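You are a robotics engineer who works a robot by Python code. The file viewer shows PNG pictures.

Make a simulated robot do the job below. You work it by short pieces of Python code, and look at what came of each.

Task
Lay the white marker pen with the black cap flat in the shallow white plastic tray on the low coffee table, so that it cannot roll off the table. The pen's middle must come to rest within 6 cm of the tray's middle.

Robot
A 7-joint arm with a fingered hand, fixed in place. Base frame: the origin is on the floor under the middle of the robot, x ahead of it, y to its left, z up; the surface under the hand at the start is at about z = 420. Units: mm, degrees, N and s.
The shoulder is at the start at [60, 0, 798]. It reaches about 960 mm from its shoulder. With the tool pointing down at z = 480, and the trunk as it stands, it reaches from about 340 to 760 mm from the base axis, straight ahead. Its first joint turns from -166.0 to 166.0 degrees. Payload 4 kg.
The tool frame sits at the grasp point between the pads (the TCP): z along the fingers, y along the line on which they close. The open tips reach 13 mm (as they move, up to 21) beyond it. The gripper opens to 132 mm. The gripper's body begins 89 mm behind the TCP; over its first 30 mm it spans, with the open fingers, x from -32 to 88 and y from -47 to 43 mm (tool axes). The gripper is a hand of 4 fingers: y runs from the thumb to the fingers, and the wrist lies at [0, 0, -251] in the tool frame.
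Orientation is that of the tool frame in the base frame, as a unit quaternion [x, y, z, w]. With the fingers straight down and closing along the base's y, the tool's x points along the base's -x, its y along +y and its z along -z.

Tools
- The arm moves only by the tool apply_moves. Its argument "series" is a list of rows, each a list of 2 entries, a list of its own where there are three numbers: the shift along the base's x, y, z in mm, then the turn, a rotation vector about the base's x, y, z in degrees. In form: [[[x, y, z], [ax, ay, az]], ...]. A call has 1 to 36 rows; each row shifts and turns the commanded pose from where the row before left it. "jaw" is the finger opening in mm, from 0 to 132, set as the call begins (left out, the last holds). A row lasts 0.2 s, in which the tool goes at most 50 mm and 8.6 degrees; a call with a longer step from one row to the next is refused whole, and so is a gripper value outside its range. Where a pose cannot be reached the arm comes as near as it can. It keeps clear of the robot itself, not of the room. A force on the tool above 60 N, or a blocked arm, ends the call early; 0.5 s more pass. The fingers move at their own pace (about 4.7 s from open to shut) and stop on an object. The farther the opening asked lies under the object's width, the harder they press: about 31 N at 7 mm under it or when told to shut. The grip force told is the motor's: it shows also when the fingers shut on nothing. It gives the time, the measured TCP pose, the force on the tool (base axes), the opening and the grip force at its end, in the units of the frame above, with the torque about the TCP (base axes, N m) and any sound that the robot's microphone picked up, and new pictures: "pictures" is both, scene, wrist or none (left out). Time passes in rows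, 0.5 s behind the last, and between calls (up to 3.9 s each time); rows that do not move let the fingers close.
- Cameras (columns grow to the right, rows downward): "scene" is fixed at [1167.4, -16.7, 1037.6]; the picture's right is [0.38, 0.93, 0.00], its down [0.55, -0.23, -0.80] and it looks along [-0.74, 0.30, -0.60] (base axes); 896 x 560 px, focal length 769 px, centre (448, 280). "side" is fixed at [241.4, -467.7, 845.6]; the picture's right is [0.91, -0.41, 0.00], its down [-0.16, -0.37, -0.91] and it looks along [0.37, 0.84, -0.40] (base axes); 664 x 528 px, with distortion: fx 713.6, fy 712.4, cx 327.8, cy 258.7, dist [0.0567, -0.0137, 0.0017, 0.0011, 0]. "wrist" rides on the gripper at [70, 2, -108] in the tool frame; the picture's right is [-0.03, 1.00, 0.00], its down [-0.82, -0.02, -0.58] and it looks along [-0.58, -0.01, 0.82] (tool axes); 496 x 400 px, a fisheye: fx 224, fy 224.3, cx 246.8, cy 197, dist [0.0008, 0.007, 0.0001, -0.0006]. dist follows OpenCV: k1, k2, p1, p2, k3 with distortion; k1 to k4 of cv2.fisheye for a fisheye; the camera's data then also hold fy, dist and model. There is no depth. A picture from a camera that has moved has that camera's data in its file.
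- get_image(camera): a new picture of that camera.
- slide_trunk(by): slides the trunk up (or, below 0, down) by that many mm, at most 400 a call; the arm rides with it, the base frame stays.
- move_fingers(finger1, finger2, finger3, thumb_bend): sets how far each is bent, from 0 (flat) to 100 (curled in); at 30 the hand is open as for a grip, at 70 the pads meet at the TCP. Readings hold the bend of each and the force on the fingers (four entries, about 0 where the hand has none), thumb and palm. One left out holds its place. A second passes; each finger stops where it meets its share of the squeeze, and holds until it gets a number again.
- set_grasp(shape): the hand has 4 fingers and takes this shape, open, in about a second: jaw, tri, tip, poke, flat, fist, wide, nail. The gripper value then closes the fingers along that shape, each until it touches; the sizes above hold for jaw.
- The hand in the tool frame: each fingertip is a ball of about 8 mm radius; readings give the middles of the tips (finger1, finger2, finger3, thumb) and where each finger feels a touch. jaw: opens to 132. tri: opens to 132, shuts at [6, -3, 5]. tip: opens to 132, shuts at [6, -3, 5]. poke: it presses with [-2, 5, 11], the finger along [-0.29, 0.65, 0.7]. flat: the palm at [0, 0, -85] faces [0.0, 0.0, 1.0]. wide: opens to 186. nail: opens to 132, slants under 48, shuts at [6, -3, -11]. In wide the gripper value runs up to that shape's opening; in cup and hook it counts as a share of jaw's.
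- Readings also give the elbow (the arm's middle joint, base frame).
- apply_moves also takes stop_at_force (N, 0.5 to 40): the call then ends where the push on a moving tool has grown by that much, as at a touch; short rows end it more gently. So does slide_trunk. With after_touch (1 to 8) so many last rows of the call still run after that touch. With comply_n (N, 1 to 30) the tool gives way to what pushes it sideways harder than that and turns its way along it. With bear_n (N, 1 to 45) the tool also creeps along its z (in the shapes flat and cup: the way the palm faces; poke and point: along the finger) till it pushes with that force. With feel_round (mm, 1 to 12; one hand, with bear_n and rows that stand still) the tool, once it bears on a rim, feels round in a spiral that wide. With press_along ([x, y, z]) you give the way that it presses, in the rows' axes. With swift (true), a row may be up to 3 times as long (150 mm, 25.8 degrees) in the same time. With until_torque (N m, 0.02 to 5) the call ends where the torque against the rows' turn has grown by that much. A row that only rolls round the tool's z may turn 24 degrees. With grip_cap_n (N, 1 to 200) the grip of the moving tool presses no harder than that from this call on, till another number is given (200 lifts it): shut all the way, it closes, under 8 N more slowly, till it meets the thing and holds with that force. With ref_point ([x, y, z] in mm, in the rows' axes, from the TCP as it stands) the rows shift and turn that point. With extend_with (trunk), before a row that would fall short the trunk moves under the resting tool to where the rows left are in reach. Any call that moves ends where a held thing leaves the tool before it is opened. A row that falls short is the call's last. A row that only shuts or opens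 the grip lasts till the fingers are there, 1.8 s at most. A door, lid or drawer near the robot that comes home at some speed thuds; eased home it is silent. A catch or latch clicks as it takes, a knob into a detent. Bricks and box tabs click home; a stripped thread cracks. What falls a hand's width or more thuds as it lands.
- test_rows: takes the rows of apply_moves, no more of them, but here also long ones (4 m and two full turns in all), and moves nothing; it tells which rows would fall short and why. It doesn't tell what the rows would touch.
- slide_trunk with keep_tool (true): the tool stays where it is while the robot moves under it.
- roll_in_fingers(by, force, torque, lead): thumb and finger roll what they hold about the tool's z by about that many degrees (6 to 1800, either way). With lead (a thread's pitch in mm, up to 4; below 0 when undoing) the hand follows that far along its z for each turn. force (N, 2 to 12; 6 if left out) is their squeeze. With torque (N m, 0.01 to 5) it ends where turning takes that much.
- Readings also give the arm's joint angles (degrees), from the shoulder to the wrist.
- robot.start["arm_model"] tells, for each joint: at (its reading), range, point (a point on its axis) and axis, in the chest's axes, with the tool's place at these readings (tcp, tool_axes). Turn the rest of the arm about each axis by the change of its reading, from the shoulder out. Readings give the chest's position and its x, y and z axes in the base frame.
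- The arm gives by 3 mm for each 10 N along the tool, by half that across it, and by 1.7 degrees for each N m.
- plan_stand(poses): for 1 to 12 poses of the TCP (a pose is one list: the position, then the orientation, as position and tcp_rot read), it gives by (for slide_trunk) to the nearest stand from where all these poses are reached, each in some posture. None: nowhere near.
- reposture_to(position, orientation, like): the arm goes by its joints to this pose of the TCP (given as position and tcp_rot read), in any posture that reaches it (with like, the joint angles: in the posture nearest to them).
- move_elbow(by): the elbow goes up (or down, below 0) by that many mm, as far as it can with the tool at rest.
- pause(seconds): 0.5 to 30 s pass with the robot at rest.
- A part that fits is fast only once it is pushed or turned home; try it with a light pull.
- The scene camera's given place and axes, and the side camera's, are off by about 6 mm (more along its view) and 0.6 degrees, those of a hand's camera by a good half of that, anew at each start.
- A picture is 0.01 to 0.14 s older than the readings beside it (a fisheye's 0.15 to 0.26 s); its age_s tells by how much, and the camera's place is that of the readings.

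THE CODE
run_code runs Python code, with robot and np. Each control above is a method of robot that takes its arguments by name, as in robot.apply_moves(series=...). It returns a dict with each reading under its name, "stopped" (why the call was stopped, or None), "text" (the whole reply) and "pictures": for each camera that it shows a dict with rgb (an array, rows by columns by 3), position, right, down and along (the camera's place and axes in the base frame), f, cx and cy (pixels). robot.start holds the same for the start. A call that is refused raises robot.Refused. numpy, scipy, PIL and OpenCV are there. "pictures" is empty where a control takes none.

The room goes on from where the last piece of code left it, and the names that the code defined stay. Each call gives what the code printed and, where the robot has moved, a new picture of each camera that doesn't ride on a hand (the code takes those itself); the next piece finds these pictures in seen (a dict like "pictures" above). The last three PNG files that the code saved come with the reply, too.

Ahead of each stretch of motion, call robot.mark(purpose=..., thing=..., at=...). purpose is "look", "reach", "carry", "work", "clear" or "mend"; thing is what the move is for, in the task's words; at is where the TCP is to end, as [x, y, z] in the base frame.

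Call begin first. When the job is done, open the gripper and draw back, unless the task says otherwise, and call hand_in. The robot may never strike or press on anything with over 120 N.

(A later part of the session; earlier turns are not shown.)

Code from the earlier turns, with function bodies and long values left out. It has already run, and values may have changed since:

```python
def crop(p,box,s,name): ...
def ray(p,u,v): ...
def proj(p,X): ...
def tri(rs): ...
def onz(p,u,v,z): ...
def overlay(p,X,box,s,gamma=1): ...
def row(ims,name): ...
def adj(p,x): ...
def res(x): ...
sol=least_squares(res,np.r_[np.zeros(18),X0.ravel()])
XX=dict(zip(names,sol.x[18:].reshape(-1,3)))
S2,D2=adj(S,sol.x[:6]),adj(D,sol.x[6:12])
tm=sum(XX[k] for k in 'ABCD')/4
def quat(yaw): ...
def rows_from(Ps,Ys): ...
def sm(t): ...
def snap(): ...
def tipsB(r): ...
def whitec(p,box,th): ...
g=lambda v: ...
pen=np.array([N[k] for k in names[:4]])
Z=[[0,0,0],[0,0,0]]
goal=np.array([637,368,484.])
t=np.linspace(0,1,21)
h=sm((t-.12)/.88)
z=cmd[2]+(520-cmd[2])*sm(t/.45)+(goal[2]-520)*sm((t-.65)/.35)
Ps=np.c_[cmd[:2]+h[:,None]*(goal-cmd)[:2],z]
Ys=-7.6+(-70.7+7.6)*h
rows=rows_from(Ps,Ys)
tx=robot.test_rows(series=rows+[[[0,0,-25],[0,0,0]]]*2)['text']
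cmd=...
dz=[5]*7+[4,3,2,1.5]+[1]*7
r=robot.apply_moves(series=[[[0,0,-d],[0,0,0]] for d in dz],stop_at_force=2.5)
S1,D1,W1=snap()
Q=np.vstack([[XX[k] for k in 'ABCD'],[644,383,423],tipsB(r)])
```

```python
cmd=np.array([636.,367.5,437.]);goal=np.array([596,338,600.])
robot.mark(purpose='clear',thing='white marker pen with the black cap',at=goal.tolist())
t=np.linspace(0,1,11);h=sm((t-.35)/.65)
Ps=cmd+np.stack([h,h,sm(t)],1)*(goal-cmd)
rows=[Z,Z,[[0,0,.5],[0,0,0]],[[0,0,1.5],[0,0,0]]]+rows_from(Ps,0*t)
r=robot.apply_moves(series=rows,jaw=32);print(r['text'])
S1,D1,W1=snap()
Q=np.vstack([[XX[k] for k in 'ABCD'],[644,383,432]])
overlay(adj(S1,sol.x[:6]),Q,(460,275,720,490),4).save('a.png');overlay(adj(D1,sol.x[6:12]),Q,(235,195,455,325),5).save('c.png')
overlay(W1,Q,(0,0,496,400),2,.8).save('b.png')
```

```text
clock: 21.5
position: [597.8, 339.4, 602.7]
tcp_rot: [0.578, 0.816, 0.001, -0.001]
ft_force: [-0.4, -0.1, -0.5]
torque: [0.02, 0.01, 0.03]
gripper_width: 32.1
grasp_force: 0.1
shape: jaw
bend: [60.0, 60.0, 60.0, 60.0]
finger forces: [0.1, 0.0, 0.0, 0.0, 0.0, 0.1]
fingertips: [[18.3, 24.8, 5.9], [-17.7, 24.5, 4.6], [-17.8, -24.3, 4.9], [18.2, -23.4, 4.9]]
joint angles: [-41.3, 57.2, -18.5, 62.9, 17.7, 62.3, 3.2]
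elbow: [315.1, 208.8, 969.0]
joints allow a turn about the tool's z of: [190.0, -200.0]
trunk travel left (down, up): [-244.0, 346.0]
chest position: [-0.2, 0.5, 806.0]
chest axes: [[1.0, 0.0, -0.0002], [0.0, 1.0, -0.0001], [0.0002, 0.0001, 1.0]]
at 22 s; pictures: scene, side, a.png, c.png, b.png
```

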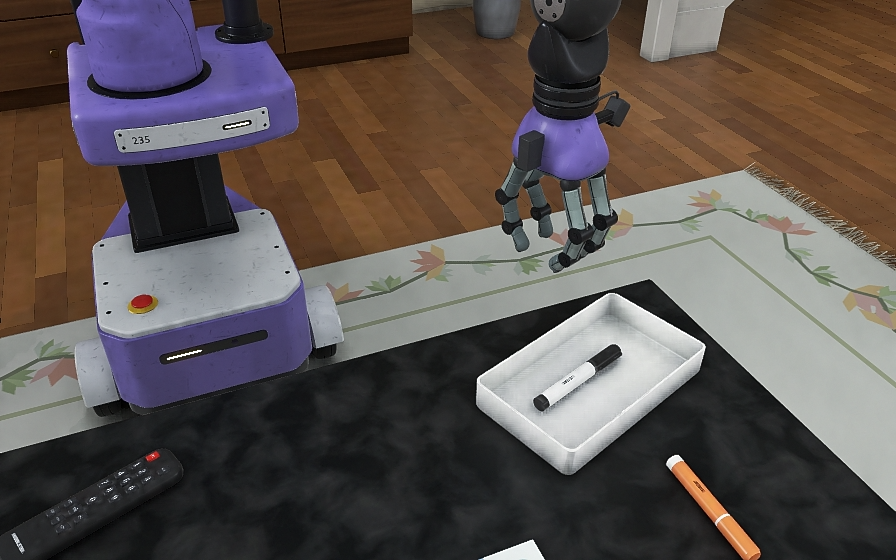

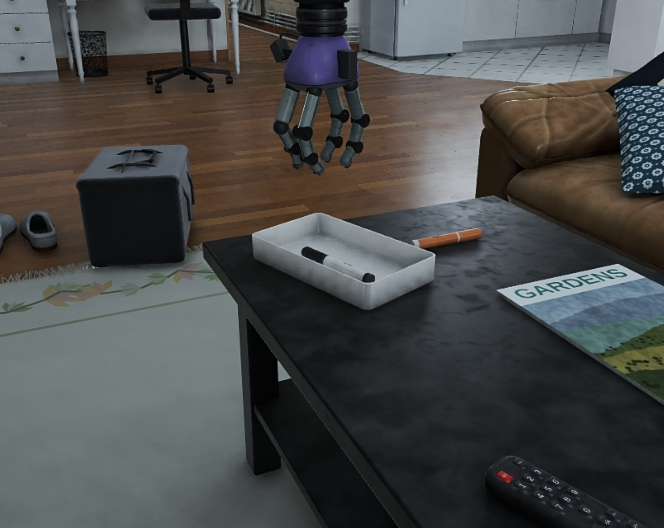

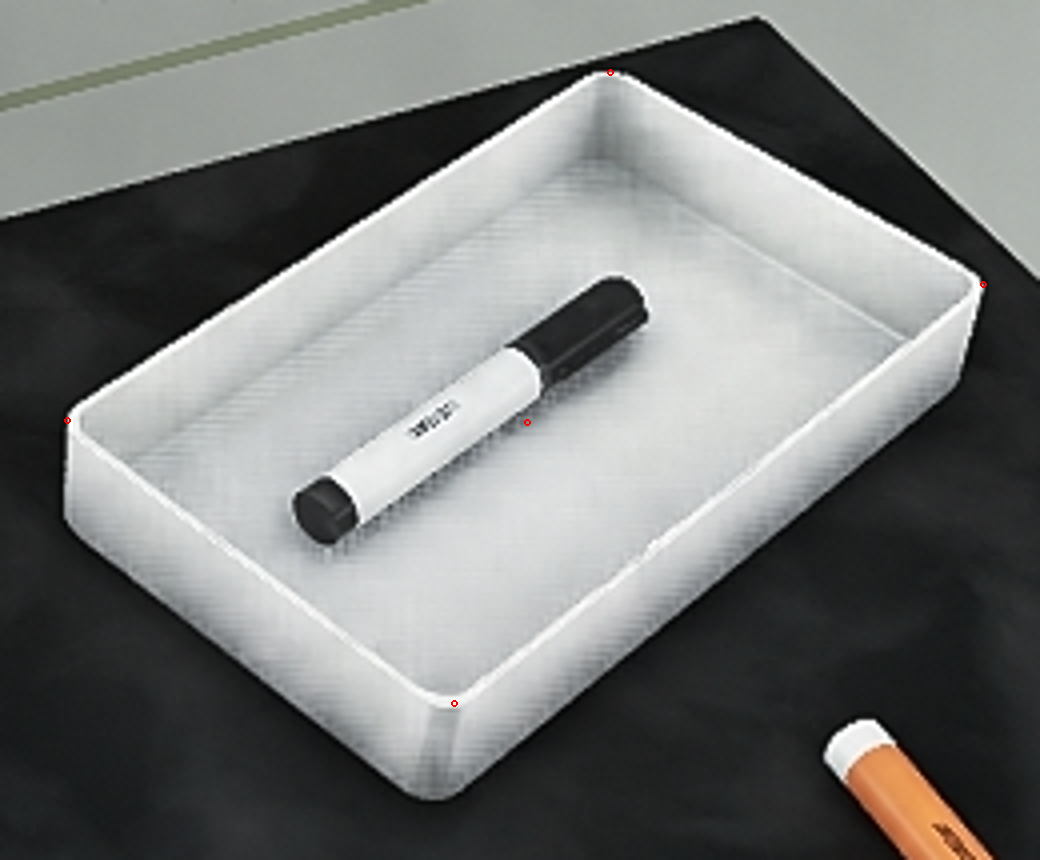

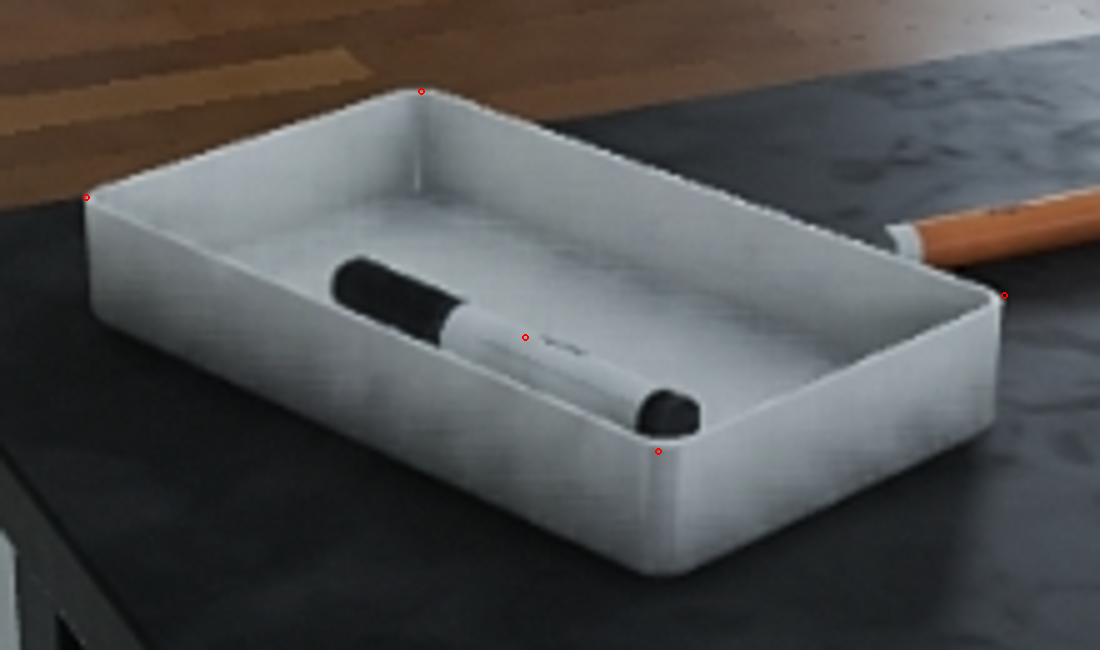

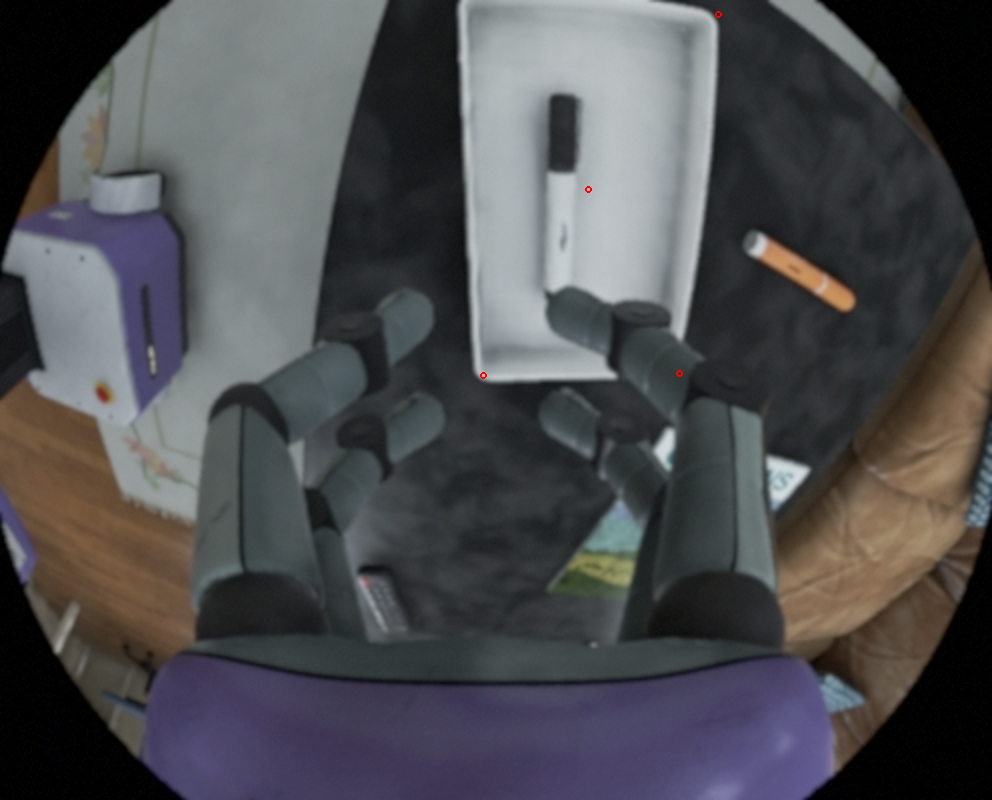

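```python
a=tri([ray(S2,459.5+320/4,274.5+515/4),ray(D2,234.5+675/5,194.5+418/5)]);b=tri([ray(S2,459.5+620/4,274.5+303/4),ray(D2,234.5+357/5,194.5+281/5)])
m=(a[0]+b[0])/2;print(a,b,m,np.linalg.norm((m-tm)[:2]))
S4=robot.get_image(camera='scene')['pictures']['scene']
def dark(p): 
    g=p['rgb'][338:378,585:628].max(2)<90;return np.argwhere(g).mean(0),g.sum()
print(dark(S1),dark(S4))
```

```text
(array([655.3, 310.1, 434.9]), [0.8, 0.8]) (array([612.8, 433.5, 435.2]), [0.5, 0.5]) [634.05 371.8  435.05] 15.246681148336352
(array([19.2651357 , 20.14196242]), np.int64(479)) (array([19.22222222, 20.14884696]), np.int64(477))
at 22 s; pictures: none, as the robot has not moved
```

Request:
hand_in()

```text
Handed in.
```

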